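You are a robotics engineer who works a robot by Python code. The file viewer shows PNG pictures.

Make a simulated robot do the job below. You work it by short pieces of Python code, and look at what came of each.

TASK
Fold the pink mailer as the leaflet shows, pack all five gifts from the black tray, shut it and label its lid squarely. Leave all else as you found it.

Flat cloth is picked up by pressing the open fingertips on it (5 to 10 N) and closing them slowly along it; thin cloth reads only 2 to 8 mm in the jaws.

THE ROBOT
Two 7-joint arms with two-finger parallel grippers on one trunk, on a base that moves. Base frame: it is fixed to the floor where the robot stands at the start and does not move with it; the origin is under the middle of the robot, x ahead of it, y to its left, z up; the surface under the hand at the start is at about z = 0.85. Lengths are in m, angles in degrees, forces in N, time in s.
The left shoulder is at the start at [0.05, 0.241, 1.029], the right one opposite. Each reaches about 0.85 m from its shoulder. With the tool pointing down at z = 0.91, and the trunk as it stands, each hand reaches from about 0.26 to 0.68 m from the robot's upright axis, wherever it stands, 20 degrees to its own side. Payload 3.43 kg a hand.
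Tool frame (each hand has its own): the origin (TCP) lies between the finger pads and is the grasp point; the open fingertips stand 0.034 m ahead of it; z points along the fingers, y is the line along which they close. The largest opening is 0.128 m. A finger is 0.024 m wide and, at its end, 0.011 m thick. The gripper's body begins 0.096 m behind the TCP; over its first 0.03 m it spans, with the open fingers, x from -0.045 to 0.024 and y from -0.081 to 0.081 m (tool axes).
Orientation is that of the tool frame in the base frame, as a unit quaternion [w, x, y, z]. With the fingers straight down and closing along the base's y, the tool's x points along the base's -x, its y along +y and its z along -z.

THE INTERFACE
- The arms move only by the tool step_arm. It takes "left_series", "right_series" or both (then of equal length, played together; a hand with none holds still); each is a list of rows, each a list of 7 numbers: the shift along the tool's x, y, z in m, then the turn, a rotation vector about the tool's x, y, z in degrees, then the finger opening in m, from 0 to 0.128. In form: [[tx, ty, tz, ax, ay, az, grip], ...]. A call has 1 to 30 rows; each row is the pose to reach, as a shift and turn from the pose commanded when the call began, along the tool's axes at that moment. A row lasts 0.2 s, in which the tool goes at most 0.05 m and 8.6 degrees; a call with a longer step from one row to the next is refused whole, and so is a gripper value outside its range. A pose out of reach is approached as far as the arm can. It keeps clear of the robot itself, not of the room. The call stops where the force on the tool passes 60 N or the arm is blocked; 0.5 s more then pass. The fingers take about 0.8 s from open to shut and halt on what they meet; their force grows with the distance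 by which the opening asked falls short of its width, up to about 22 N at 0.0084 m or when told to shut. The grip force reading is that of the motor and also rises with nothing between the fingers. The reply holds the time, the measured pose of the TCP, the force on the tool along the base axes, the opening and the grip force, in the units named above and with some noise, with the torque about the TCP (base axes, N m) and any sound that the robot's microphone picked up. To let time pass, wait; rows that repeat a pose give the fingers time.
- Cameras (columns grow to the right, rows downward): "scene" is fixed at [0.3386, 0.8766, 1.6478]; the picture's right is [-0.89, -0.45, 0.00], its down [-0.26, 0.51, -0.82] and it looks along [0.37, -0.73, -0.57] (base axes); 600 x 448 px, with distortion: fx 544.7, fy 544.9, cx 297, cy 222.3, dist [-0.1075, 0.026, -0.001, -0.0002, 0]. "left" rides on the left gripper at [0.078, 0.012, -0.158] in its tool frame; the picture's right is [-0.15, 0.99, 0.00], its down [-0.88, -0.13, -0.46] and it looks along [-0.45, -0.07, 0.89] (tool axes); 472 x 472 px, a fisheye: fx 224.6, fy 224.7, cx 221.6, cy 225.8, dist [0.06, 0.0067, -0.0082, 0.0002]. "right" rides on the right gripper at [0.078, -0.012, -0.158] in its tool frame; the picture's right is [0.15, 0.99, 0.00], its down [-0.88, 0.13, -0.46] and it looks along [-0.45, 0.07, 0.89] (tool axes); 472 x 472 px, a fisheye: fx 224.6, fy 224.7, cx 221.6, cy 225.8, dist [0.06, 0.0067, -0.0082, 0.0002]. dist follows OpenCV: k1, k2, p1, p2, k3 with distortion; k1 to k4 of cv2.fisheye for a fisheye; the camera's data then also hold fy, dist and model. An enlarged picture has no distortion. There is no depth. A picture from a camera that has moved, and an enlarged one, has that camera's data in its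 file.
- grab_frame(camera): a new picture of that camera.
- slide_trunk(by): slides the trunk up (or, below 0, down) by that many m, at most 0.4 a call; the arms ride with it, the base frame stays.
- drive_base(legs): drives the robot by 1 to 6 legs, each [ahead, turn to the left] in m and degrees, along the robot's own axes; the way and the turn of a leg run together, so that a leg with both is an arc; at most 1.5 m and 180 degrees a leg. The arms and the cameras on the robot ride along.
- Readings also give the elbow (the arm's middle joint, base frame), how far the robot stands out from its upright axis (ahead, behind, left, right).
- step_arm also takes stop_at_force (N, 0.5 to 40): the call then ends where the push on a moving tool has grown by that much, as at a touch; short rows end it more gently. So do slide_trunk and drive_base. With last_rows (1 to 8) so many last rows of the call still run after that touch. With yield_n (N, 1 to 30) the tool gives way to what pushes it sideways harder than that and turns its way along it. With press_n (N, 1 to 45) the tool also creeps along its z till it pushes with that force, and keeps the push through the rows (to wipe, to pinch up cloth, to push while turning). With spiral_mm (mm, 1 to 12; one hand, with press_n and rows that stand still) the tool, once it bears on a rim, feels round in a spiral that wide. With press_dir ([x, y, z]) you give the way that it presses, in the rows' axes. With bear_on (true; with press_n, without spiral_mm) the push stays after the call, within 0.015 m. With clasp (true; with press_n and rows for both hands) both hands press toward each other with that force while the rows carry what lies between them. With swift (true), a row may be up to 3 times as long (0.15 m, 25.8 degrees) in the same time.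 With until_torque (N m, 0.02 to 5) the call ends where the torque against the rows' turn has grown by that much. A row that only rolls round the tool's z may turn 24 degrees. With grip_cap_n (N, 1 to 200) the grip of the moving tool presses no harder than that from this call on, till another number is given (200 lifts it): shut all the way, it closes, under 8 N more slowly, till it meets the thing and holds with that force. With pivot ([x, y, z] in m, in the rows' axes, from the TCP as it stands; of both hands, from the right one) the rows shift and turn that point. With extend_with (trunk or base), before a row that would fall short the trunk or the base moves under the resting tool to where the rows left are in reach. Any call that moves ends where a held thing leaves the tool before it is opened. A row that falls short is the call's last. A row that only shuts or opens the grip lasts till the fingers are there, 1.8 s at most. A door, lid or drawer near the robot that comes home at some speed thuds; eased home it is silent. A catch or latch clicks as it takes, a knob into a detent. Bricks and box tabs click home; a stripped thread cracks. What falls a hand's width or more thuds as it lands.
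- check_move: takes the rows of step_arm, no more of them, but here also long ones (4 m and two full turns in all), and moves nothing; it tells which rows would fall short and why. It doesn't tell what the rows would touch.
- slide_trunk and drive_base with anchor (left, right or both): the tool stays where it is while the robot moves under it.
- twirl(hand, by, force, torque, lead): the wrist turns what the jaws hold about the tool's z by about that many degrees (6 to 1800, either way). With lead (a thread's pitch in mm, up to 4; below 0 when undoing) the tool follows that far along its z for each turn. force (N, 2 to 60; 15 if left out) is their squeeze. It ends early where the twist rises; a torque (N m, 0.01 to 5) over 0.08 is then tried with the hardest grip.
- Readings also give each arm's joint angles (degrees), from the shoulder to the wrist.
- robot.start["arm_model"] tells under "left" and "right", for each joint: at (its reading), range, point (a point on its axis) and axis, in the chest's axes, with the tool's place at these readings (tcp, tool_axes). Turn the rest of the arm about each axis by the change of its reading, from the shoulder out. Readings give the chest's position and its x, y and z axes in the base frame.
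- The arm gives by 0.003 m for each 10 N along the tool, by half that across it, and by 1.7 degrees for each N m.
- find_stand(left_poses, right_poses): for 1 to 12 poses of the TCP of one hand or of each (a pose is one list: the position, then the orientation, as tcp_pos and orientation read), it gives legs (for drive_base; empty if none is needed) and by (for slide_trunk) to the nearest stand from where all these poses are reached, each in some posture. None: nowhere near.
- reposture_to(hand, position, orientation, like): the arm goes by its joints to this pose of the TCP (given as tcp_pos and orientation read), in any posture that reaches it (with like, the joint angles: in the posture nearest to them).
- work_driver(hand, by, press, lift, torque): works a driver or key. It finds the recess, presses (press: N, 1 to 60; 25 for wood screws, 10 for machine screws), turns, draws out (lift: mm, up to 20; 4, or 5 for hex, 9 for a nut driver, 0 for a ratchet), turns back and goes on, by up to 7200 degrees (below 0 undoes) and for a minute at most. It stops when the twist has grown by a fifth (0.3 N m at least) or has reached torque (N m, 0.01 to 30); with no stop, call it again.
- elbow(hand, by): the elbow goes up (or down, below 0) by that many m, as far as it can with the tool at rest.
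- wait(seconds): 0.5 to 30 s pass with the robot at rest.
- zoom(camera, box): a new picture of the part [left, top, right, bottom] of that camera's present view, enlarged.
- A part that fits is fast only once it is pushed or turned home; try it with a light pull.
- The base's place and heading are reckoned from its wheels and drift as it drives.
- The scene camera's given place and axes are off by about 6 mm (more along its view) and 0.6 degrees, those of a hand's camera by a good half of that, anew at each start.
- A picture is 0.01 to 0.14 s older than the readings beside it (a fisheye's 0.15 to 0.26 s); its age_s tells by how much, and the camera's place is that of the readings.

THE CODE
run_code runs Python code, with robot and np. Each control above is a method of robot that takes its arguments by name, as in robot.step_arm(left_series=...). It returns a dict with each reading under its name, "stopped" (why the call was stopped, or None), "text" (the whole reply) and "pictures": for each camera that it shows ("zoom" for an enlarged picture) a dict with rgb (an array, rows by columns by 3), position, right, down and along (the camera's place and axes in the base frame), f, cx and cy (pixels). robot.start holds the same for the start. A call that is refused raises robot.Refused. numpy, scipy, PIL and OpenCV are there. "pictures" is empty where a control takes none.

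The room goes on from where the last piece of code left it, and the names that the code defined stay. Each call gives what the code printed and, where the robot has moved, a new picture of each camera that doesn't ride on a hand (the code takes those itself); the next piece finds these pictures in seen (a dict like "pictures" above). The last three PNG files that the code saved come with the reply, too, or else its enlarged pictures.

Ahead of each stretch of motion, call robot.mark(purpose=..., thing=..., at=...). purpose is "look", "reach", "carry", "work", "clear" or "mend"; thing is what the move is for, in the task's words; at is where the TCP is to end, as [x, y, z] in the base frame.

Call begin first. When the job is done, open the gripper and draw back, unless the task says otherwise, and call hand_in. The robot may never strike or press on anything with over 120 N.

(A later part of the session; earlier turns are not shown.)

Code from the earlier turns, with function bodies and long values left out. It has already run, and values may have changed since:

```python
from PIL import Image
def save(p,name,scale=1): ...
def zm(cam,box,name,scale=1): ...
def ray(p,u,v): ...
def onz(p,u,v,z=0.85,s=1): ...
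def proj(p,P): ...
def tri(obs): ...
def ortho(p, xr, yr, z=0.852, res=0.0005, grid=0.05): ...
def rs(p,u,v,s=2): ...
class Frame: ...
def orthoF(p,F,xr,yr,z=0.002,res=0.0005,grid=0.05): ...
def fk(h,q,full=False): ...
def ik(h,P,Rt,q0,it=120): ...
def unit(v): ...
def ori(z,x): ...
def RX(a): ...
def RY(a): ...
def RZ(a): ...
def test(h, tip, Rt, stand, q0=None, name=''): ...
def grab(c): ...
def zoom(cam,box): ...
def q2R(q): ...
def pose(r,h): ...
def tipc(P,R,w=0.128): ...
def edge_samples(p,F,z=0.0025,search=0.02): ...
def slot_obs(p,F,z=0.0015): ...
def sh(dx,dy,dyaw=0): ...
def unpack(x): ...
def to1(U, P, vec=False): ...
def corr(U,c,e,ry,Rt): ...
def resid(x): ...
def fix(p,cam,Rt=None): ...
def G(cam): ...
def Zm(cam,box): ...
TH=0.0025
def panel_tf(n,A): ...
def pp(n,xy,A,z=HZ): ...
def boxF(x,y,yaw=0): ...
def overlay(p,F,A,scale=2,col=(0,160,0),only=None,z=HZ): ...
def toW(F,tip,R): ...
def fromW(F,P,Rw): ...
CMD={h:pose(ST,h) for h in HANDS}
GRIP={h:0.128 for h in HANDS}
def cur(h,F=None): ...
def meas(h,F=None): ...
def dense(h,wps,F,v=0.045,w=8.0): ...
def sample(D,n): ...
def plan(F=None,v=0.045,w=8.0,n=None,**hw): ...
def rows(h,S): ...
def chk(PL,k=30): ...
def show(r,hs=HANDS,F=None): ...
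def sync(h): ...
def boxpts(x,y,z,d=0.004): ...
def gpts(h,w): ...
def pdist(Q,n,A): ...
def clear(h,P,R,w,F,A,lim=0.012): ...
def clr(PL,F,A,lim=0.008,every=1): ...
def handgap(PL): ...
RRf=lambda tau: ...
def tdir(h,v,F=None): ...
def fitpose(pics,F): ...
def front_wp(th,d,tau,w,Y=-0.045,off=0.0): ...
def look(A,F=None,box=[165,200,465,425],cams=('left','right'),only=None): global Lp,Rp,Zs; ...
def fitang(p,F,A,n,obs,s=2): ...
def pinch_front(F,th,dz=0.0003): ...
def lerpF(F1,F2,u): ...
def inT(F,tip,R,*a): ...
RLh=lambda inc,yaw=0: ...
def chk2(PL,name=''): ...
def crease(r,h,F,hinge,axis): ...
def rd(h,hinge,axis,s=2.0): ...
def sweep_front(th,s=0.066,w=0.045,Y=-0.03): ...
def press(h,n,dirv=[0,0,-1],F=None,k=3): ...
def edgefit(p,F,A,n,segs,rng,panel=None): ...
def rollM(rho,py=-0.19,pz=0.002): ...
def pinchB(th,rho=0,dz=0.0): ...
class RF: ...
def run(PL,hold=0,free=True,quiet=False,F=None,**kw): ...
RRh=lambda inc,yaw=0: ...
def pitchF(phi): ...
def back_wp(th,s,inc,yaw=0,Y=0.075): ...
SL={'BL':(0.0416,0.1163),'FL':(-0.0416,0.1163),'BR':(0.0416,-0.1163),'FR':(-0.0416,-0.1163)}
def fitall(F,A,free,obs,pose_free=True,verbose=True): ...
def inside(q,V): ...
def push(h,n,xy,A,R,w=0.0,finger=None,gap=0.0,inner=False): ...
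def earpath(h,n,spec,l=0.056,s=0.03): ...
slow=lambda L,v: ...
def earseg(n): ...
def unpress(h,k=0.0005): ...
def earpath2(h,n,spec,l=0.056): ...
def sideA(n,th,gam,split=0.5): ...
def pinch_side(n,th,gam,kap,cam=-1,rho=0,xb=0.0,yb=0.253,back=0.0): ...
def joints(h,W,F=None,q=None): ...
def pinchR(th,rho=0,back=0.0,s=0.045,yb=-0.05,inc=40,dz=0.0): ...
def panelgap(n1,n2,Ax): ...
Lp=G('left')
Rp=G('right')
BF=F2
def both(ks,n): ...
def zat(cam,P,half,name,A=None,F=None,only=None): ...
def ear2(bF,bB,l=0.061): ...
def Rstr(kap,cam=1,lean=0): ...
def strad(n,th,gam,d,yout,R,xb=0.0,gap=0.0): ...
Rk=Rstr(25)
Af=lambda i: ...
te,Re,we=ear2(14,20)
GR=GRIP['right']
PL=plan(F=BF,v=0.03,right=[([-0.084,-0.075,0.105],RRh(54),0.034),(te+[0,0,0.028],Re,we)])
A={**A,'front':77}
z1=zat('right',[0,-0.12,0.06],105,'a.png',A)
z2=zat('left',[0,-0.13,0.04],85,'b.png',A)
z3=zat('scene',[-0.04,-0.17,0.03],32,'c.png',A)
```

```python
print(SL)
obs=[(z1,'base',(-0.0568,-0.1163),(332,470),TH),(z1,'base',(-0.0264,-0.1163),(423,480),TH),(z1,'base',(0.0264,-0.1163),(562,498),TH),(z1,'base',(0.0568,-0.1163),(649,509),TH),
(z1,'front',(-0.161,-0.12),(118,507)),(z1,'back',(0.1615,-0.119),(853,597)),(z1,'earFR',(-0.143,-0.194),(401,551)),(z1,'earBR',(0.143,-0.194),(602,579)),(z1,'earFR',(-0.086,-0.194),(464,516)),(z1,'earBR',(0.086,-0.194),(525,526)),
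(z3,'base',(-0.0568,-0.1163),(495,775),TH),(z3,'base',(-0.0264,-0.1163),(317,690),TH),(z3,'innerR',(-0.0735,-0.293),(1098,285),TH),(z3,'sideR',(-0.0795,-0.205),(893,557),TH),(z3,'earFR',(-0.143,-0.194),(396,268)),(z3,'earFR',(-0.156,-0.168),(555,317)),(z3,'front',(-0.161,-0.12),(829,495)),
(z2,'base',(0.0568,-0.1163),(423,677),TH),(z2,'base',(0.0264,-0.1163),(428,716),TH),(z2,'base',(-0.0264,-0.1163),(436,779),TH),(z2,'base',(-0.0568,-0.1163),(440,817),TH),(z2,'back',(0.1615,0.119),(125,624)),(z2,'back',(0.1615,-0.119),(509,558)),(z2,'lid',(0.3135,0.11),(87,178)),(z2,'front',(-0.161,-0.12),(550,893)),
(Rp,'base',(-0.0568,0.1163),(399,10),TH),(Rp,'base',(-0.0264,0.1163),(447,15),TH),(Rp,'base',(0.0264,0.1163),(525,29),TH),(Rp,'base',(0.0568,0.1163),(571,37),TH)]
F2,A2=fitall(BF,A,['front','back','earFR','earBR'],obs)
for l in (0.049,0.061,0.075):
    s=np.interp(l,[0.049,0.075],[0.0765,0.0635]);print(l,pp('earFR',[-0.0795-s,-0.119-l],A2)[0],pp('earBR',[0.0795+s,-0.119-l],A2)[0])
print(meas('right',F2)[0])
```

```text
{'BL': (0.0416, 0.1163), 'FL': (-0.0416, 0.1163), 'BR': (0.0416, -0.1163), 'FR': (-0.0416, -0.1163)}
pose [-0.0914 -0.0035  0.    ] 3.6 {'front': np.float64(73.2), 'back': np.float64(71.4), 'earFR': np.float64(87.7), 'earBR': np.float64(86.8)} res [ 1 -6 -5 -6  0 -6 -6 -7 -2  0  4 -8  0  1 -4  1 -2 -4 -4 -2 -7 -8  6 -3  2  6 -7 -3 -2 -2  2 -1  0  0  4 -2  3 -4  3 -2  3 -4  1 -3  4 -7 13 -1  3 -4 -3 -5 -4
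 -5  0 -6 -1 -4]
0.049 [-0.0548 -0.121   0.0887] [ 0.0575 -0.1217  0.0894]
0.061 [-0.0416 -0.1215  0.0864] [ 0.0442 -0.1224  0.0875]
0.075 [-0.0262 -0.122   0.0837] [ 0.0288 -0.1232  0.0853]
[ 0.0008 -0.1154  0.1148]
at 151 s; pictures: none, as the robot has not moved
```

```python
BF=F2;A=A2
def e2(u,lead=0.17):
    b=lambda u:(16.8+(2-16.8)*min(u,1),18.6+(2-18.6)*min(u,1))
    t,R,_=ear2(*b(u));return (t+[0,-0.002*(1-u),0],R,ear2(*b(u+lead))[2])
t,R,w=e2(0,0)
S=[(*toW(BF,t+[0,0,0.016],R),w),(*toW(BF,t+[0,0,0.005],R),w-0.0035)]+[(*toW(BF,*e2(u)[:2]),e2(u)[2]) for u in np.linspace(0,1,9)]
PL={'right':S};print([round(s[2],4) for s in S]);handgap(PL)
print(clear('left',*CMD['left'],GRIP['left'],BF,{**A,'back':90,'front':90},0.015),clear('right',*S[-1],BF,{**A,'back':89,'front':89},0.012))
robot.mark(purpose='work',thing='pink mailer: front and back walls upright',at=[float(x) for x in S[-1][0]])
r=run(PL,F=BF,free=False,hold=1,stop_at_force=22)
A={**A,'front':87,'back':87,'earFR':90,'earBR':90}
look(A)
```

```text
[np.float64(0.0677), np.float64(0.0642), np.float64(0.0597), np.float64(0.054), np.float64(0.0484), np.float64(0.043), np.float64(0.0376), np.float64(0.0323), np.float64(0.0272), np.float64(0.024), np.float64(0.024)]
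hand gap mm [80 79 78 78 78 77 77 77 76 76 76]
['f+-innerL 1'] ['body-lid 11', 'body-flapR 11', 'f+-earBR -1', 'f--earFR -1']
left tip [-0.0041  0.1286  0.1176] err mm [-2.1 -0.9  1.7] 0.1deg F [ 0.9 -0.1  1.1] w 0.0878 gf 0.2 q [ 128   44 -114  123  -90   74   80]
right tip [-0.0001 -0.1191  0.0794] err mm [-0.1 -0.1  5.6] 0.3deg F [-1.3 -0.3 11.2] w 0.0223 gf 0.0 q [ 115   22 -110   90  -66   76  -33]
t 154.1 stopped: None ["right joints allow a turn about the tool's z of: [220.0, -140.0]"]
at 154 s; pictures: scene, l.png, r.png, s.png
```

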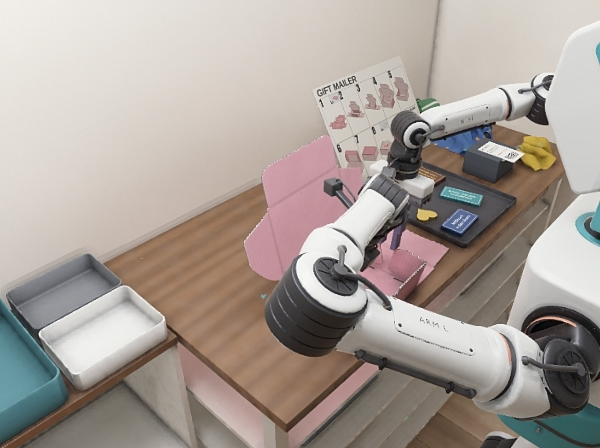

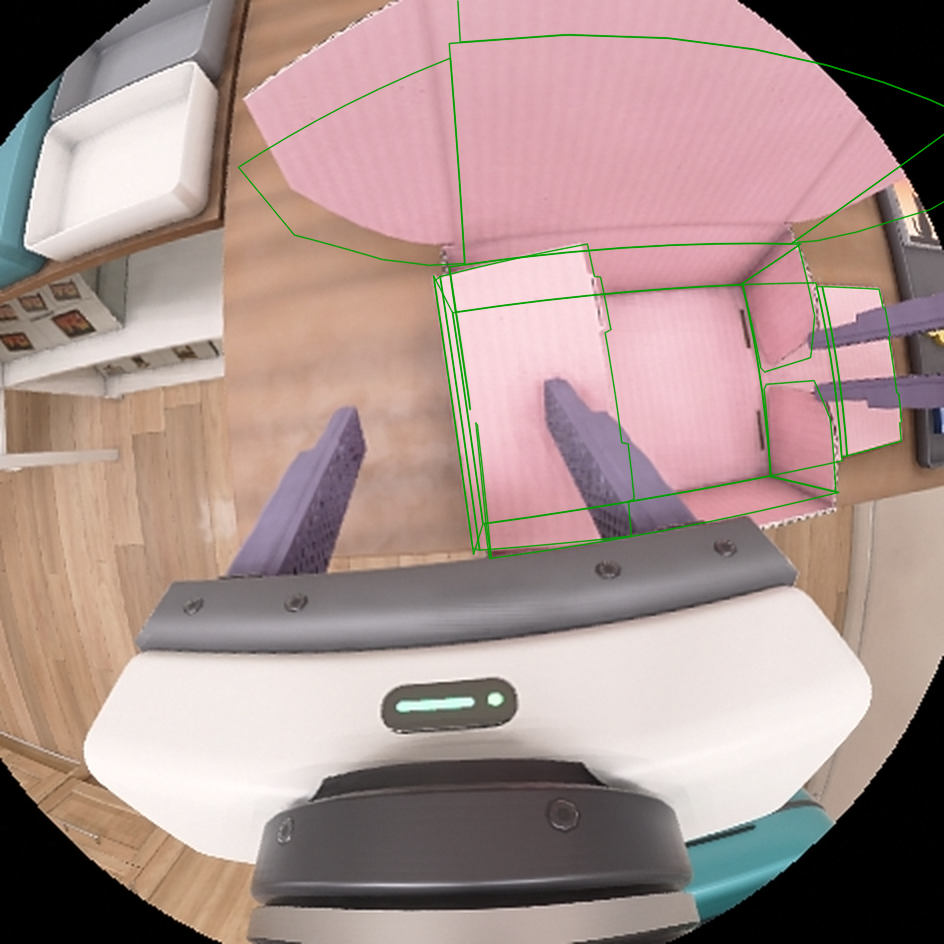

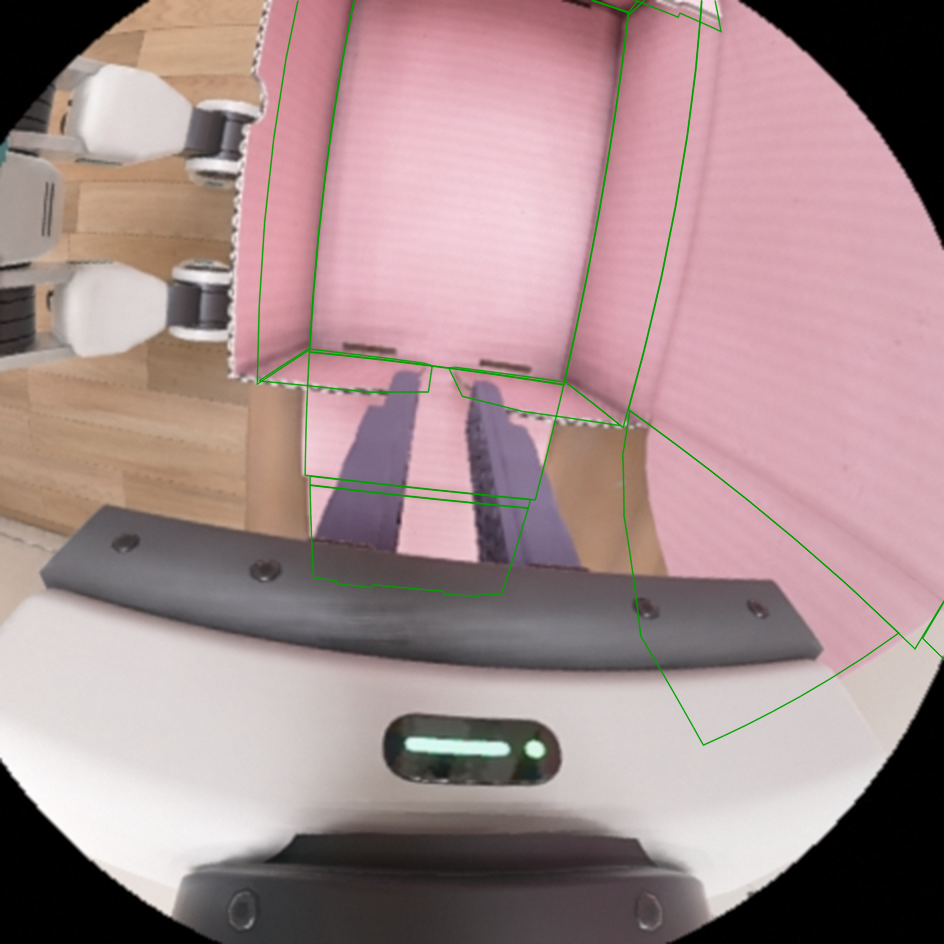

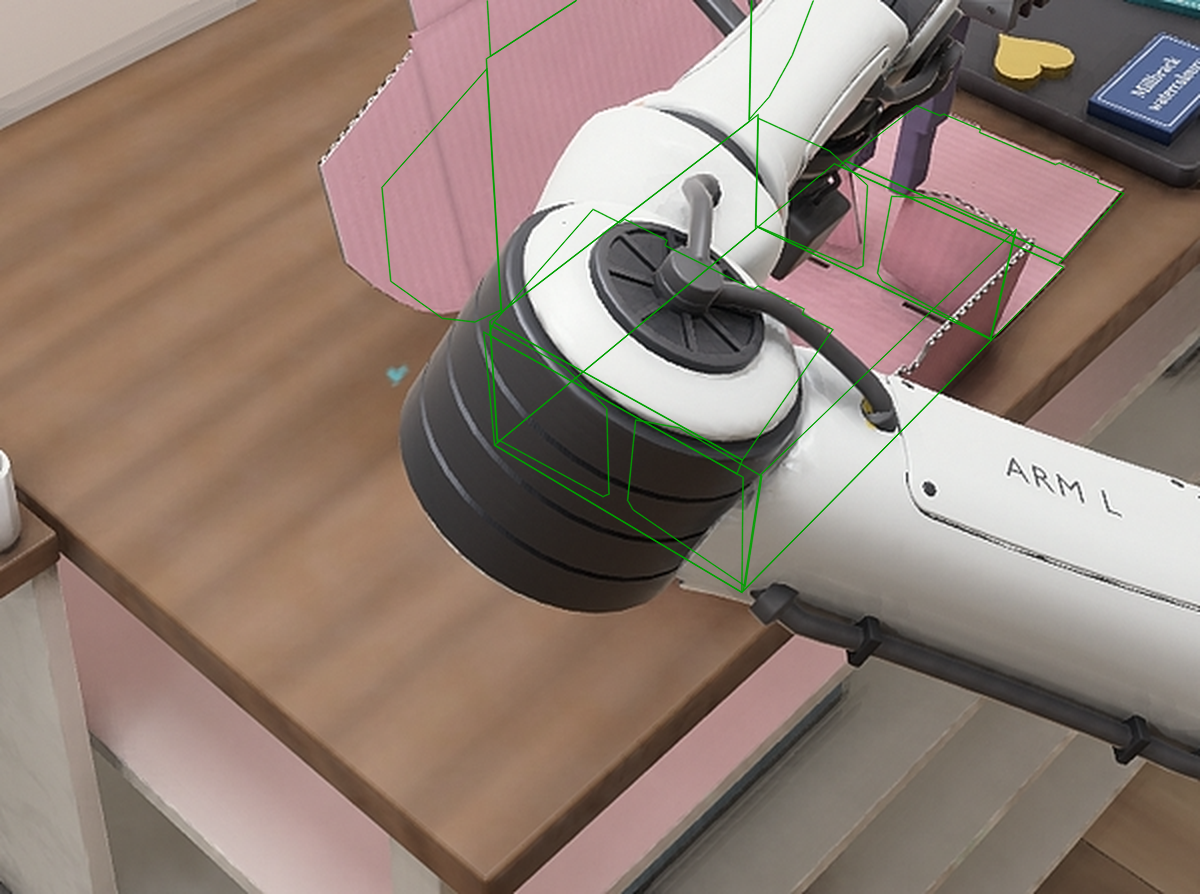

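```python
A={**A,'front':77,'back':77}
z1=zat('right',[0,-0.12,0.07],45,'a.png')
z2=zat('left',[0,-0.12,0.06],36,'b.png')
Image.fromarray(overlay(z2,BF,A)).save('c.png')
```

```text
at 154 s; pictures: a.png, b.png, c.png
```

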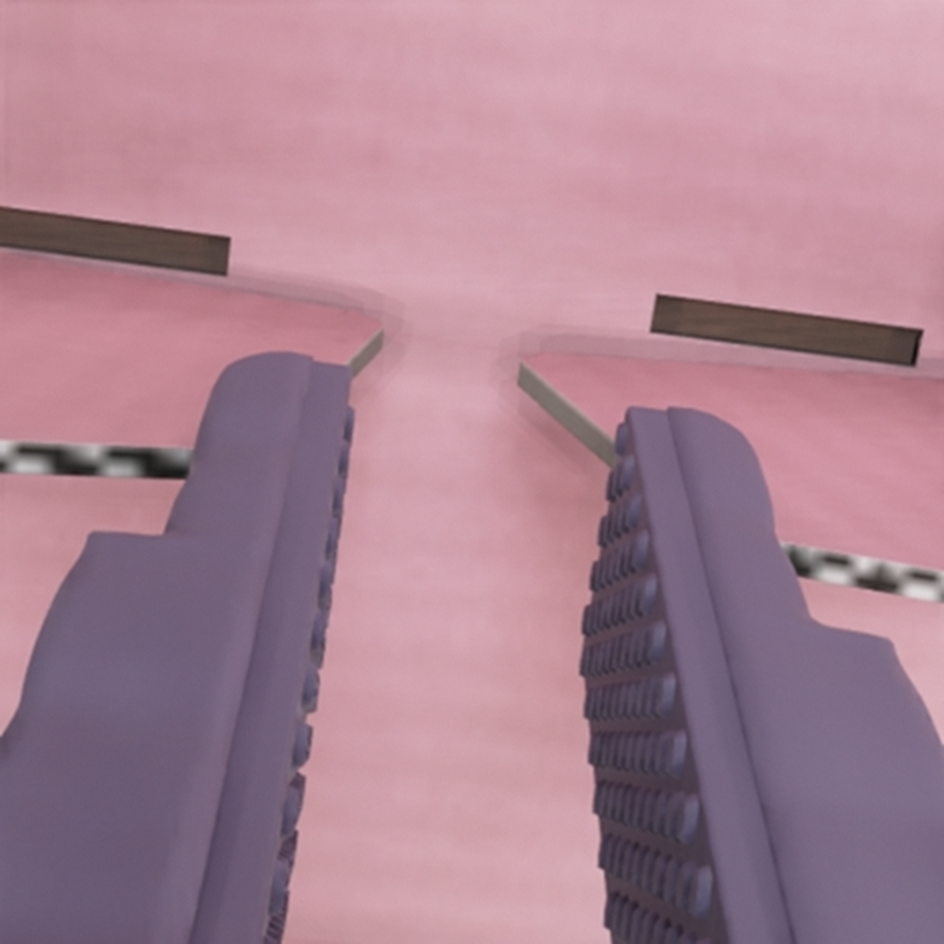

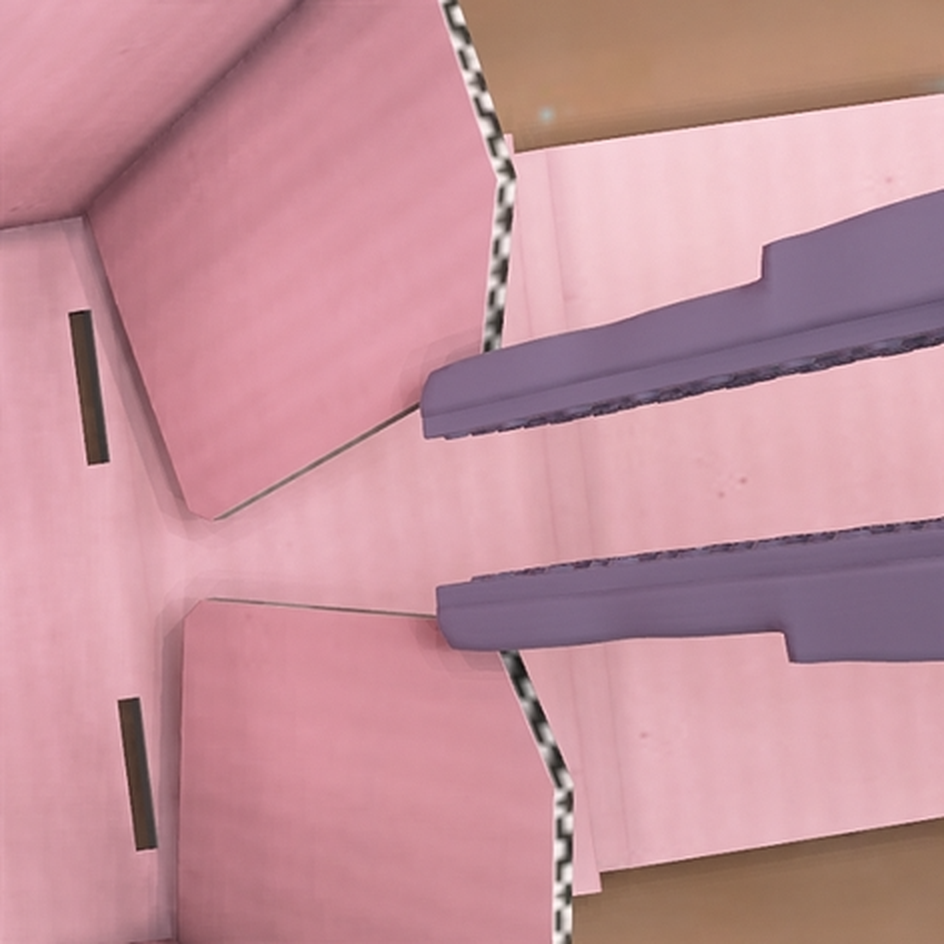

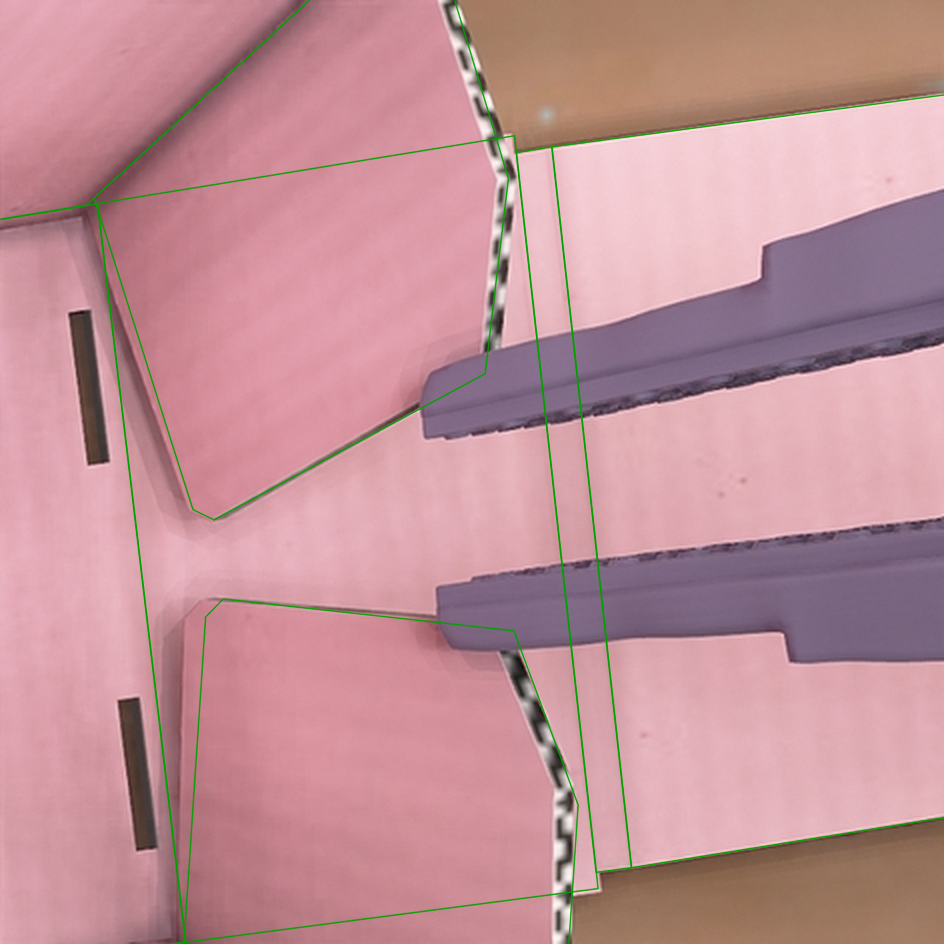

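```python
t,R=cur('right',BF)
zs=[-1.5,-3,-4.5,-6,-7.3,-8.5,-9.5,-9.8];ws=[0.024,0.0205,0.017,0.0135,0.010,0.0065,0.003,0.0]
PL={'right':[(*toW(BF,t+[0,0,z/1000],R),w) for z,w in zip(zs,ws)]}
robot.mark(purpose='work',thing='pink mailer: front and back walls upright',at=[float(x) for x in PL['right'][-1][0]])
r=run(PL,F=BF,free=False,hold=1,stop_at_force=22)
A={**A,'front':85.5,'back':85.5}
look(A,box=None)
z2=zat('left',[0,-0.12,0.06],36,'b.png',A)
```

```text
left tip [-0.0039  0.1286  0.1177] err mm [-1.8 -1.   1.8] 0.2deg F [ 0.3 -0.1  0.4] w 0.0878 gf 0.0 q [ 129   44 -114  123  -90   74   80]
right tip [-0.0008 -0.1207  0.0636] err mm [-0.8 -1.7 -0.4] 0.2deg F [0.3 0.2 0.3] w 0.0 gf 16.7 q [ 114   23 -111   91  -68   75  -32]
t 156.1 stopped: None ["right joints allow a turn about the tool's z of: [220.0, -140.0]"]
at 156 s; pictures: scene, l.png, r.png, b.png
```

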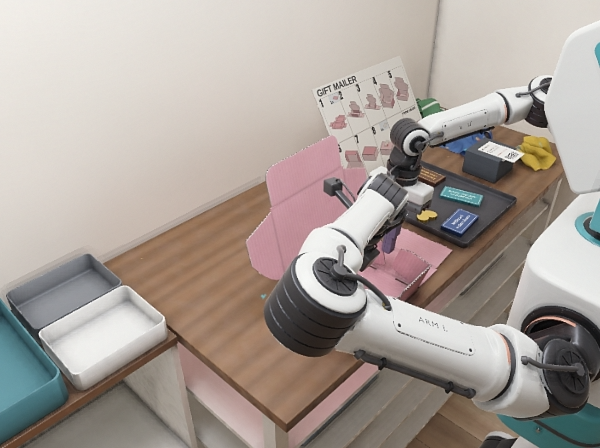

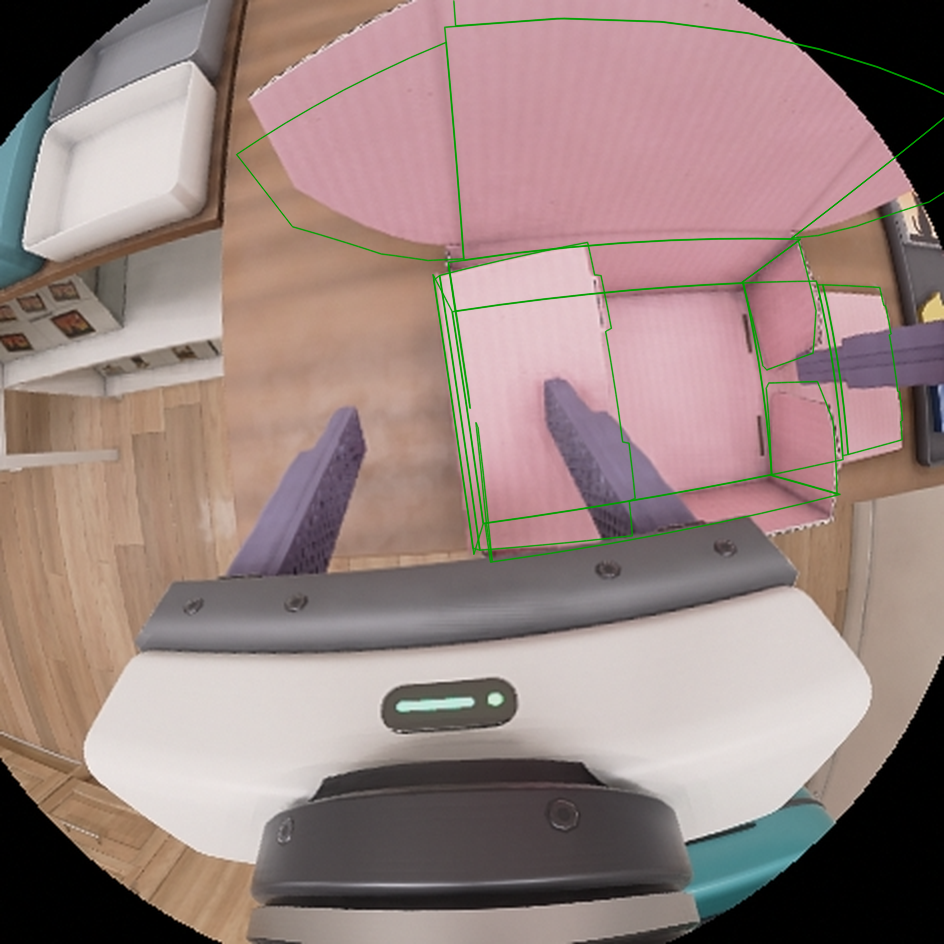

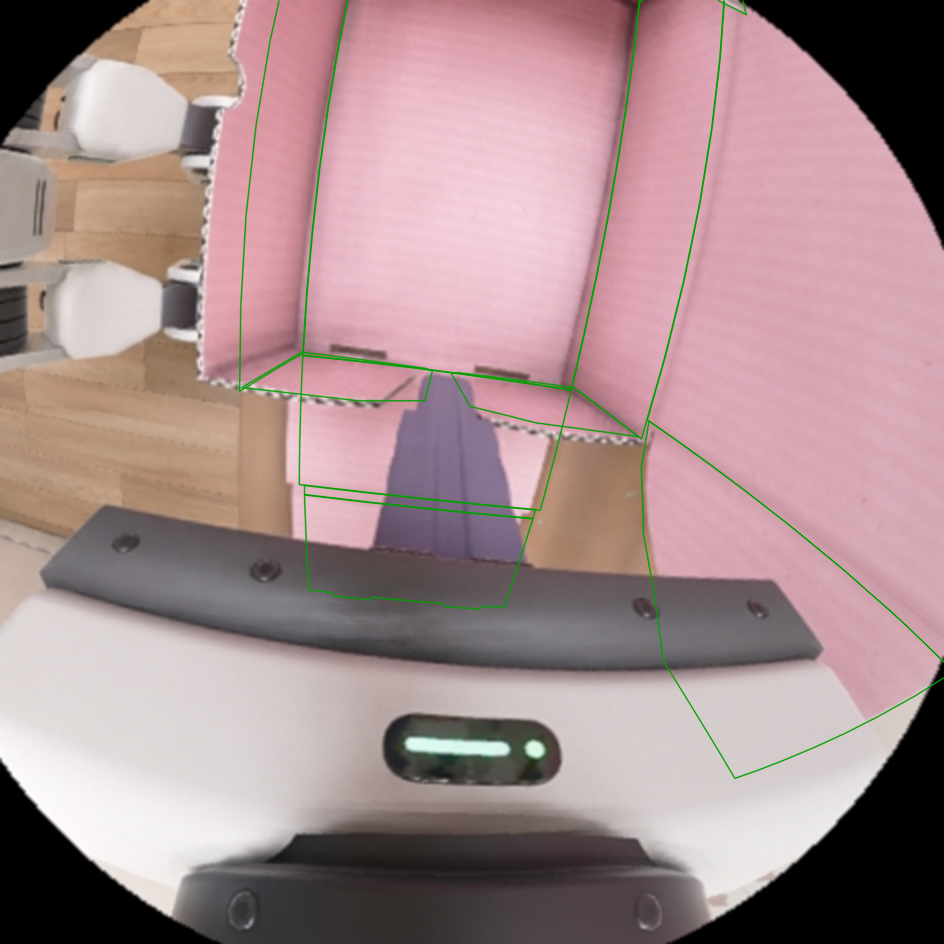

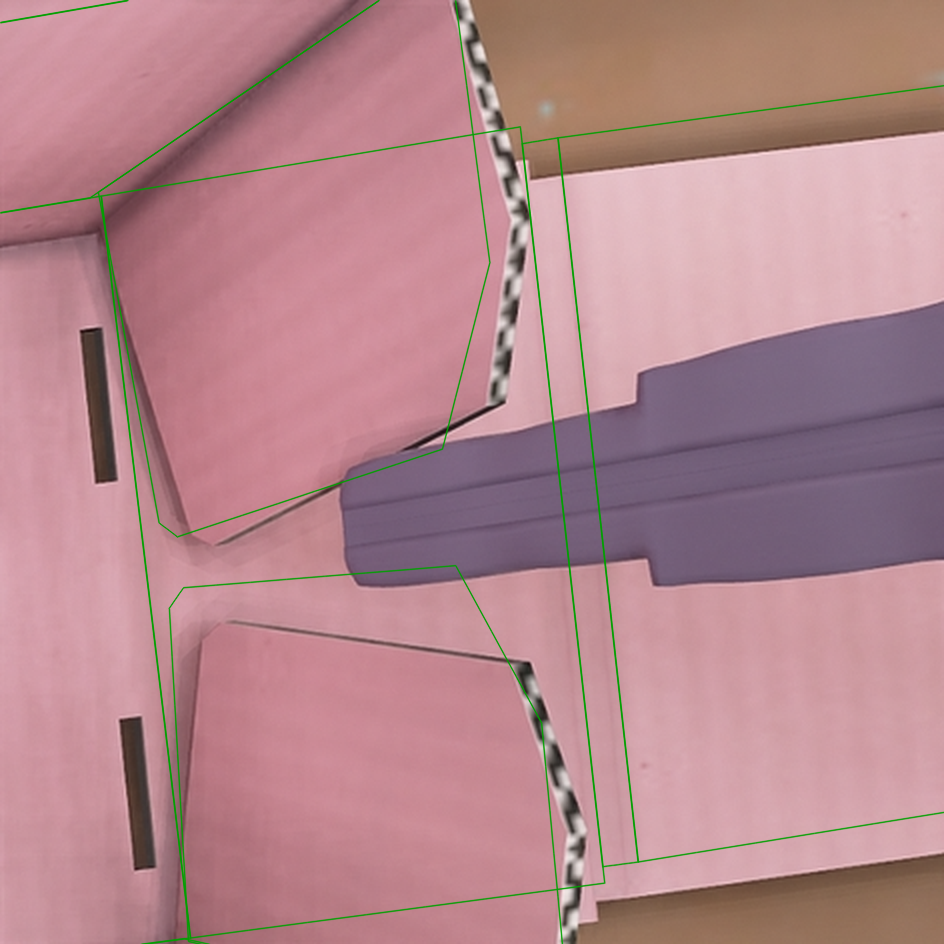

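```python
obs=[(z2,'base',(0.0568,-0.1163),(91,328),TH),(z2,'base',(0.0264,-0.1163),(106,482),TH),(z2,'base',(-0.0264,-0.1163),(130,717),TH),(z2,'base',(-0.0568,-0.1163),(145,869),TH),
(z2,'earBR',(0.143,-0.194),(497,404)),(z2,'earBR',(0.156,-0.168),(520,218)),(z2,'earBR',(0.086,-0.194),(218,544)),(z2,'earFR',(-0.143,-0.194),(523,663)),(z2,'earFR',(-0.156,-0.168),(577,832)),(z2,'earFR',(-0.086,-0.194),(231,622)),
(Rp,'base',(-0.0568,-0.1163),(331,348),TH),(Rp,'base',(-0.0264,-0.1163),(386,355),TH),(Rp,'base',(0.0264,-0.1163),(475,369),TH),(Rp,'base',(0.0568,-0.1163),(529,377),TH),(Rp,'front',(-0.161,-0.12),(200,379)),(Rp,'back',(0.1615,-0.119),(646,443)),(Rp,'earFR',(-0.143,-0.194),(381,404)),(Rp,'earBR',(0.143,-0.194),(479,417)),
(Lp,'back',(0.1615,0.119),(447,248)),(Lp,'flapL',(0.282,0.1854),(250,97)),(Lp,'front',(-0.161,-0.12),(833,521))]
F2,A2=fitall(BF,{**A,'front':74,'back':77},['front','back','earFR','earBR'],obs)
def corner(Ax): return pp('earFR',[-0.156,-0.168],Ax)[0],pp('earBR',[0.156,-0.168],Ax)[0]
print(corner(A2),meas('right',F2)[0],meas('left',F2)[0])
Image.fromarray(overlay(z2,F2,A2)).save('b.png');Image.fromarray(overlay(Rp,F2,A2)).save('r.png')
```

```text
pose [-0.0942 -0.0019  0.    ] 2.07 {'front': np.float64(77.1), 'back': np.float64(77.7), 'earFR': np.float64(88.4), 'earBR': np.float64(88.6)} res [ 4  4  3 -6  1  7  0 -4 -1  5  3 -3  1  1  0 -3  1  5  0  0  1 -4 -1 -4  2 -3 -1 -2  2 -3  2 -3  2 -2  2 -2 -1 -3 -4  2  1 -1]
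(array([-0.0488, -0.1204,  0.0867]), array([ 0.0479, -0.1202,  0.0864])) [ 0.0051 -0.1224  0.0636] [-0.0046  0.1267  0.1177]
at 156 s; pictures: b.png, r.png
```

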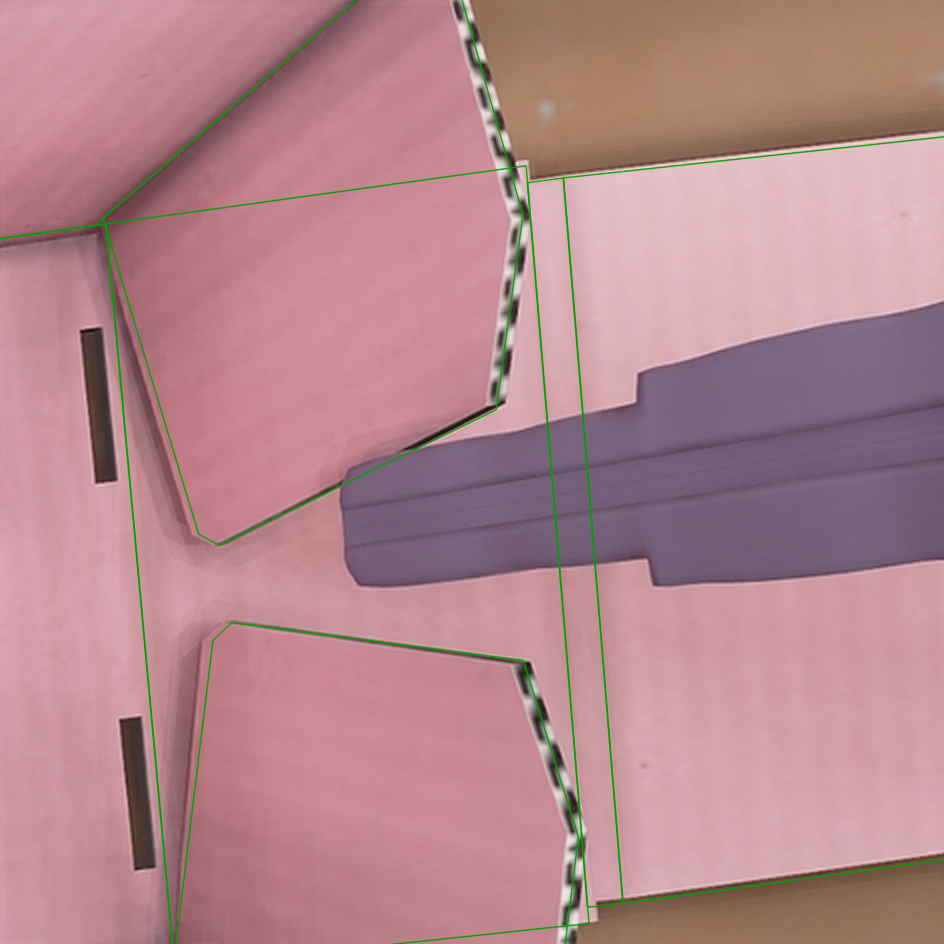

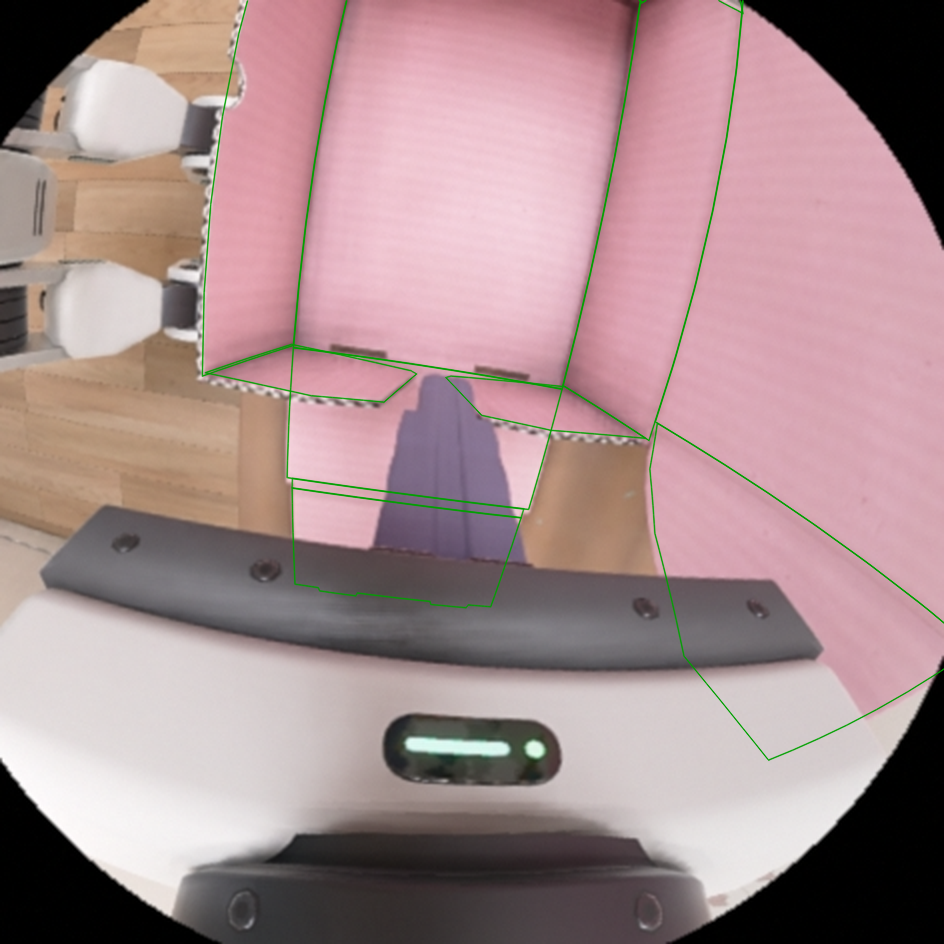

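```python
BF=F2;A=A2
Re=RY(-0.4)@RRh(87)
def e3(bF,bB,l=0.046,pre=0.004):
    Ax={'front':90-bF,'back':90-bB,'earFR':A['earFR'],'earBR':A['earBR']}
    f=pp('earFR',[-0.0795-0.0767,-0.119-l],Ax)[0];b=pp('earBR',[0.0795+0.0767,-0.119-l],Ax)[0]
    return ((f+b)/2-[0,0,pre],Re,b[0]-f[0])
t,R,w=e3(12.9,12.6);print(t,w,e3(2.5,2.5))
robot.mark(purpose='mend',thing='pink mailer: right ears, pressed anew',at=[float(x) for x in toW(BF,t,R)[0]])
t0,R0=cur('right',BF)
S=[(*toW(BF,[0.003,t[1],0.084],R0),0.0),(*toW(BF,[0.001,t[1],0.098],R),0.03),(*toW(BF,[t[0],t[1],0.099],R),0.07),(*toW(BF,[t[0],t[1],0.098],R),w),(*toW(BF,[t[0],t[1],0.098],R),w),(*toW(BF,t+[0,0,0.008],R),w),(*toW(BF,t+[0,0,0.003],R),w),(*toW(BF,t,R),w)]
r=run({'right':S},F=BF,free=False)
z2=zat('left',[0,-0.12,0.06],46,'b.png',A)
```

```text
[-0.0002 -0.1202  0.0822] 0.10315525485034946 (array([-0.    , -0.1202,  0.0759]), array([[-0.0004,  1.    ,  0.007 ],
       [ 0.9986,  0.    ,  0.0523],
       [ 0.0523,  0.007 , -0.9986]]), np.float64(0.07381111853719996))
left tip [-0.0045  0.1268  0.1176] err mm [-1.7 -1.   1.7] 0.1deg F [ 0.5 -0.6  1.4] w 0.0878 gf 0.0 q [ 128   44 -114  123  -90   74   80]
right tip [ 0.0018 -0.1213  0.0883] err mm [ 2.  -1.1  6.1] 0.3deg F [ 3.3  0.2 11.2] w 0.1027 gf 0.1 q [ 116   21 -110   88  -64   79  -32]
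t 158.0 stopped: None ["right joints allow a turn about the tool's z of: [220.0, -140.0]"]
at 158 s; pictures: scene, b.png
```

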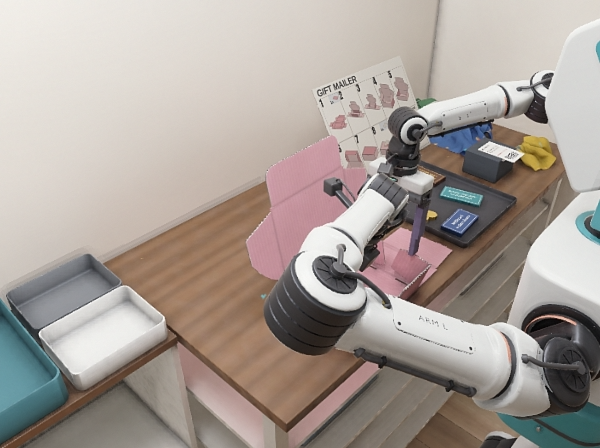

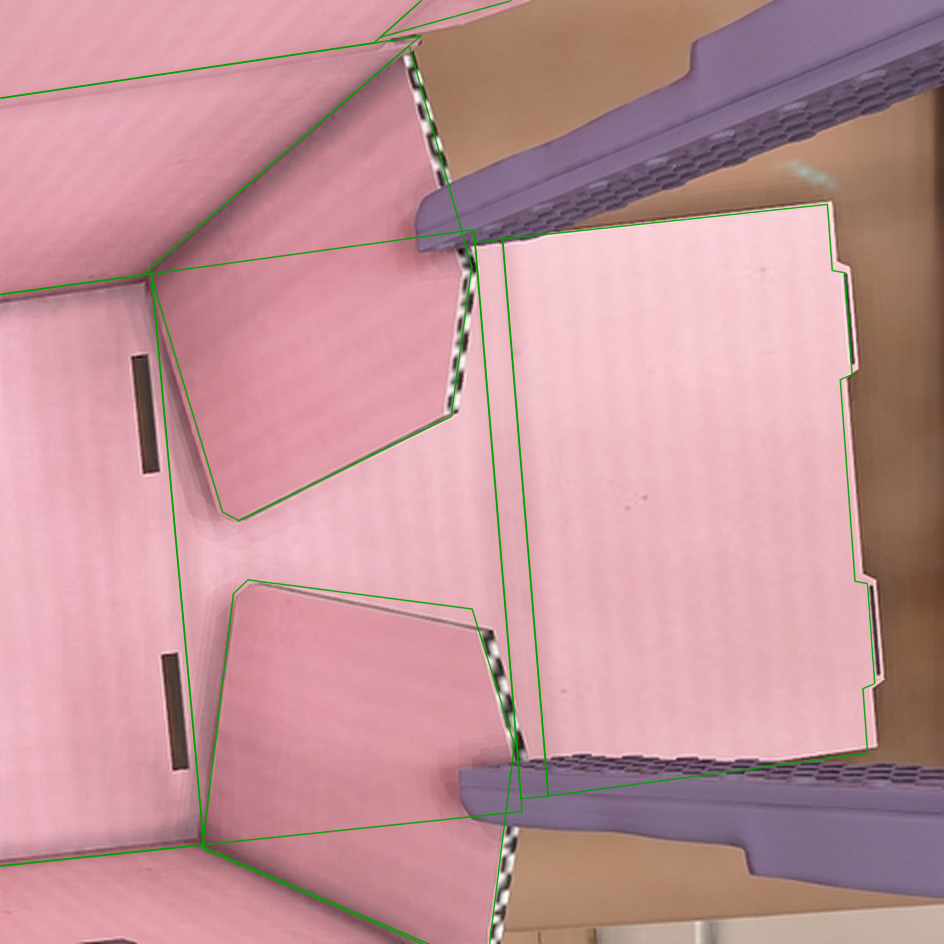

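```python
t,R=cur('right',BF)
seq=[(0.002,0.0815,0.099),(0.0035,0.0807,0.095),(0.0035,0.0797,0.0905),(0.0035,0.0787,0.086),(0.0035,0.0778,0.081),(0.0035,0.0768,0.076),(0.0035,0.0759,0.0715),(0.0035,0.0752,0.0675)]
PL={'right':[(*toW(BF,[x,t[1],z],R),w) for x,z,w in seq]}
robot.mark(purpose='work',thing='pink mailer: front and back walls upright',at=[float(x) for x in PL['right'][-1][0]])
r=run(PL,F=BF,free=False,hold=1,stop_at_force=22)
A={**A,'front':87,'back':87}
look(A,box=None)
z2=zat('left',[0,-0.12,0.06],46,'b.png',A)
```

```text
left tip [-0.0049  0.1268  0.1177] err mm [-2.  -1.   1.8] 0.1deg F [0.6 0.8 1.1] w 0.0878 gf 0.1 q [ 128   44 -114  123  -90   74   80]
right tip [ 0.0037 -0.1203  0.0796] err mm [ 0.2 -0.1  4.4] 0.5deg F [ 0.3 -1.3  8.1] w 0.0664 gf 0.1 q [ 115   21 -110   88  -65   78  -32]
t 160.0 stopped: None ["right joints allow a turn about the tool's z of: [220.0, -140.0]"]
at 160 s; pictures: scene, l.png, r.png, b.png
```

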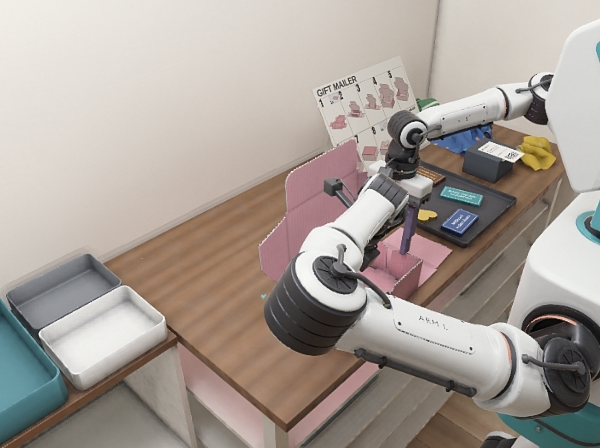

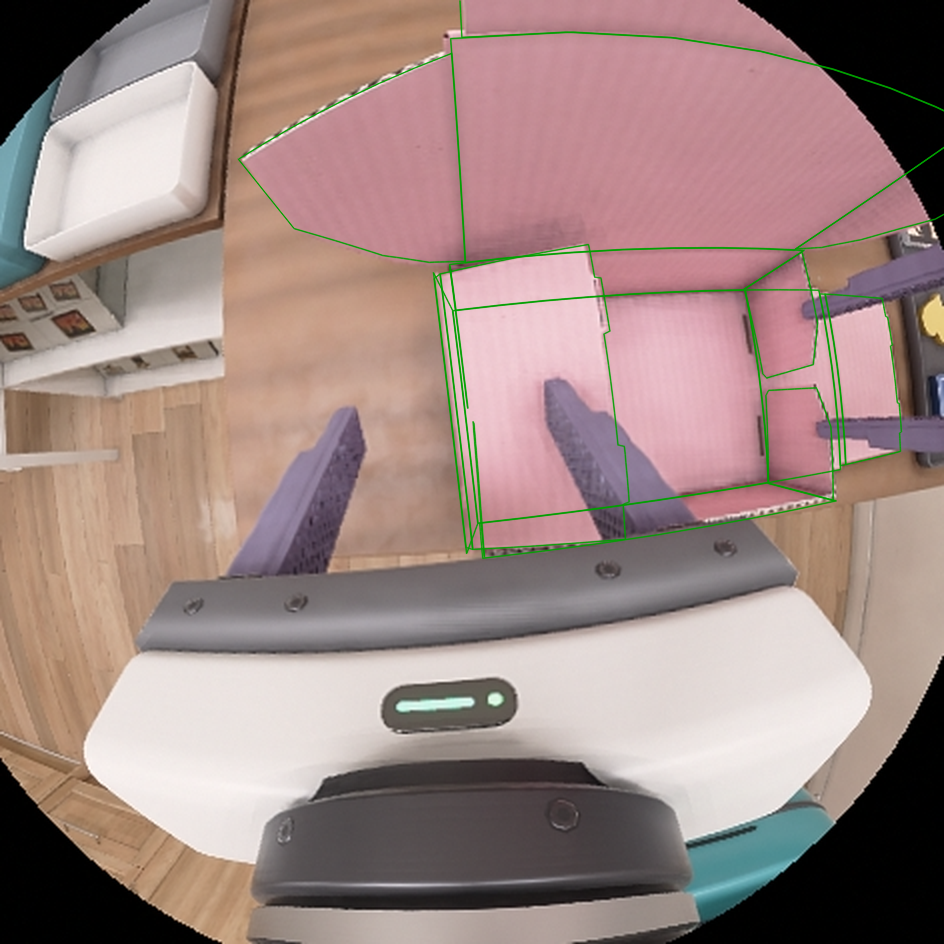

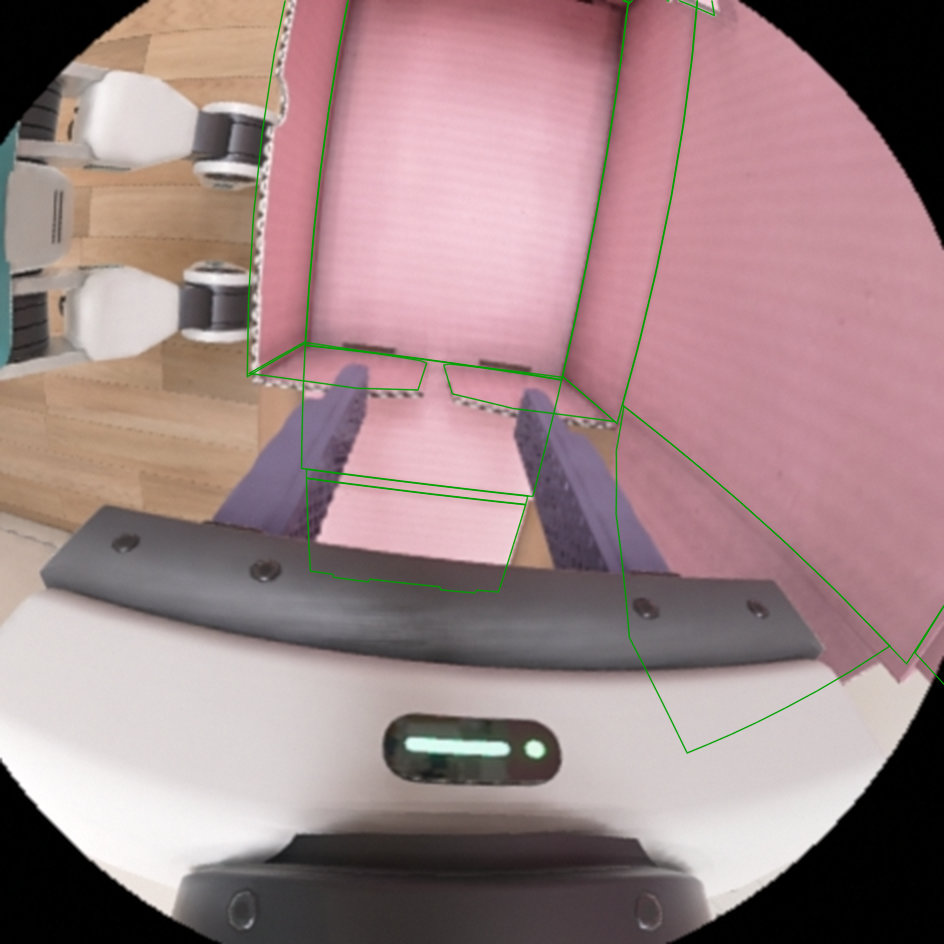

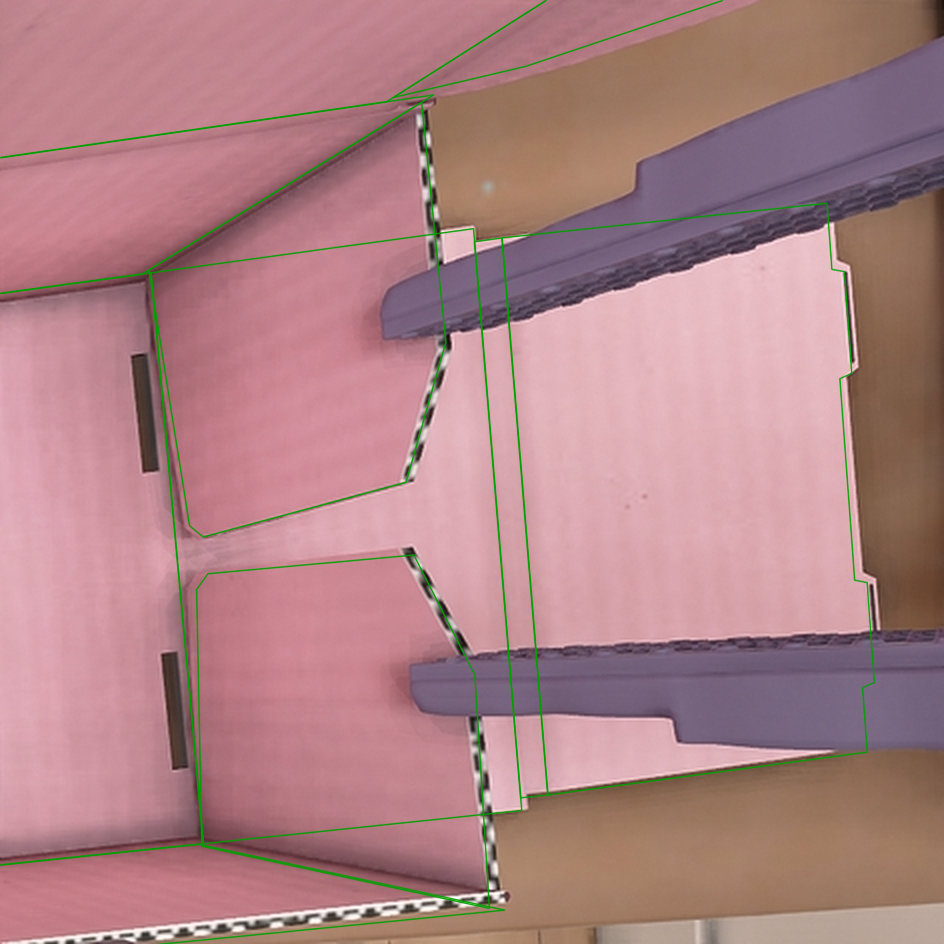

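```python
def strad2(n,th,gam,dc,yout,R,xb=0.0):
    s=1 if n=='L' else -1;Ax=sideA(n,th,gam)
    c=pp('inner'+n,[xb,s*(0.212+dc)],Ax,z=0)[0];w=yout-s*c[1]
    ex=R[:,0]*(1 if R[2,0]<0 else -1);ey=R[:,1]*np.sign(R[1,1])*s
    tip=c-0.012*ex+ey*w/2;tip[0]=xb
    return (tip,R,float(w))
KP=[(88,190,0.045,0.15),(88,203,0.045,0.137),(88.5,215,0.046,0.128),(88.5,227,0.047,0.125),(89,238,0.049,0.1243)]
W=[(*strad('L',87,175,0.051,0.16,Rk,xb=-0.003),0.012)]+[(*strad2('L',a,b,d,y,Rk,xb=-0.003),0.012) for a,b,d,y in KP]
for w_ in W: print(np.round(w_[0],4),round(w_[2],4))
PL=plan(F=BF,left=W);handgap(PL)
robot.mark(purpose='work',thing='pink mailer: left inner wall over',at=[float(x) for x in PL['left'][-1][0]])
r=run(PL,F=BF,free=False,stop_at_force=10)
A={**A,'earFL':90,'earBL':90,**sideA('L',89,238)}
look(A,box=None)
z2=zat('left',[0,0.1,0.05],80,'b.png',A)
```

```text
[-0.003   0.1179  0.1014] 0.0841
[-0.003   0.1122  0.088 ] 0.0756
[-0.003   0.1068  0.0775] 0.0605
[-0.003   0.1035  0.0679] 0.0491
[-0.003   0.1045  0.0591] 0.041
[-0.003   0.1067  0.0511] 0.0353
hand gap mm [67 63 61 59 62 69]
left tip [-0.0035  0.1062  0.0528] err mm [-0.5 -0.4  1.7] 0.2deg F [ 0.7 -0.4  2. ] w 0.0356 gf 0.7 q [ 121   39 -119  125 -100   68   89]
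right tip [ 0.0037 -0.1205  0.0795] err mm [ 0.2 -0.2  4.3] 0.4deg F [1.1 0.4 9.1] w 0.0663 gf 0.1 q [ 115   22 -110   88  -65   78  -32]
t 163.3 stopped: None ["left joints allow a turn about the tool's z of: [260.0, -80.0]"]
at 163 s; pictures: scene, l.png, r.png, b.png
```

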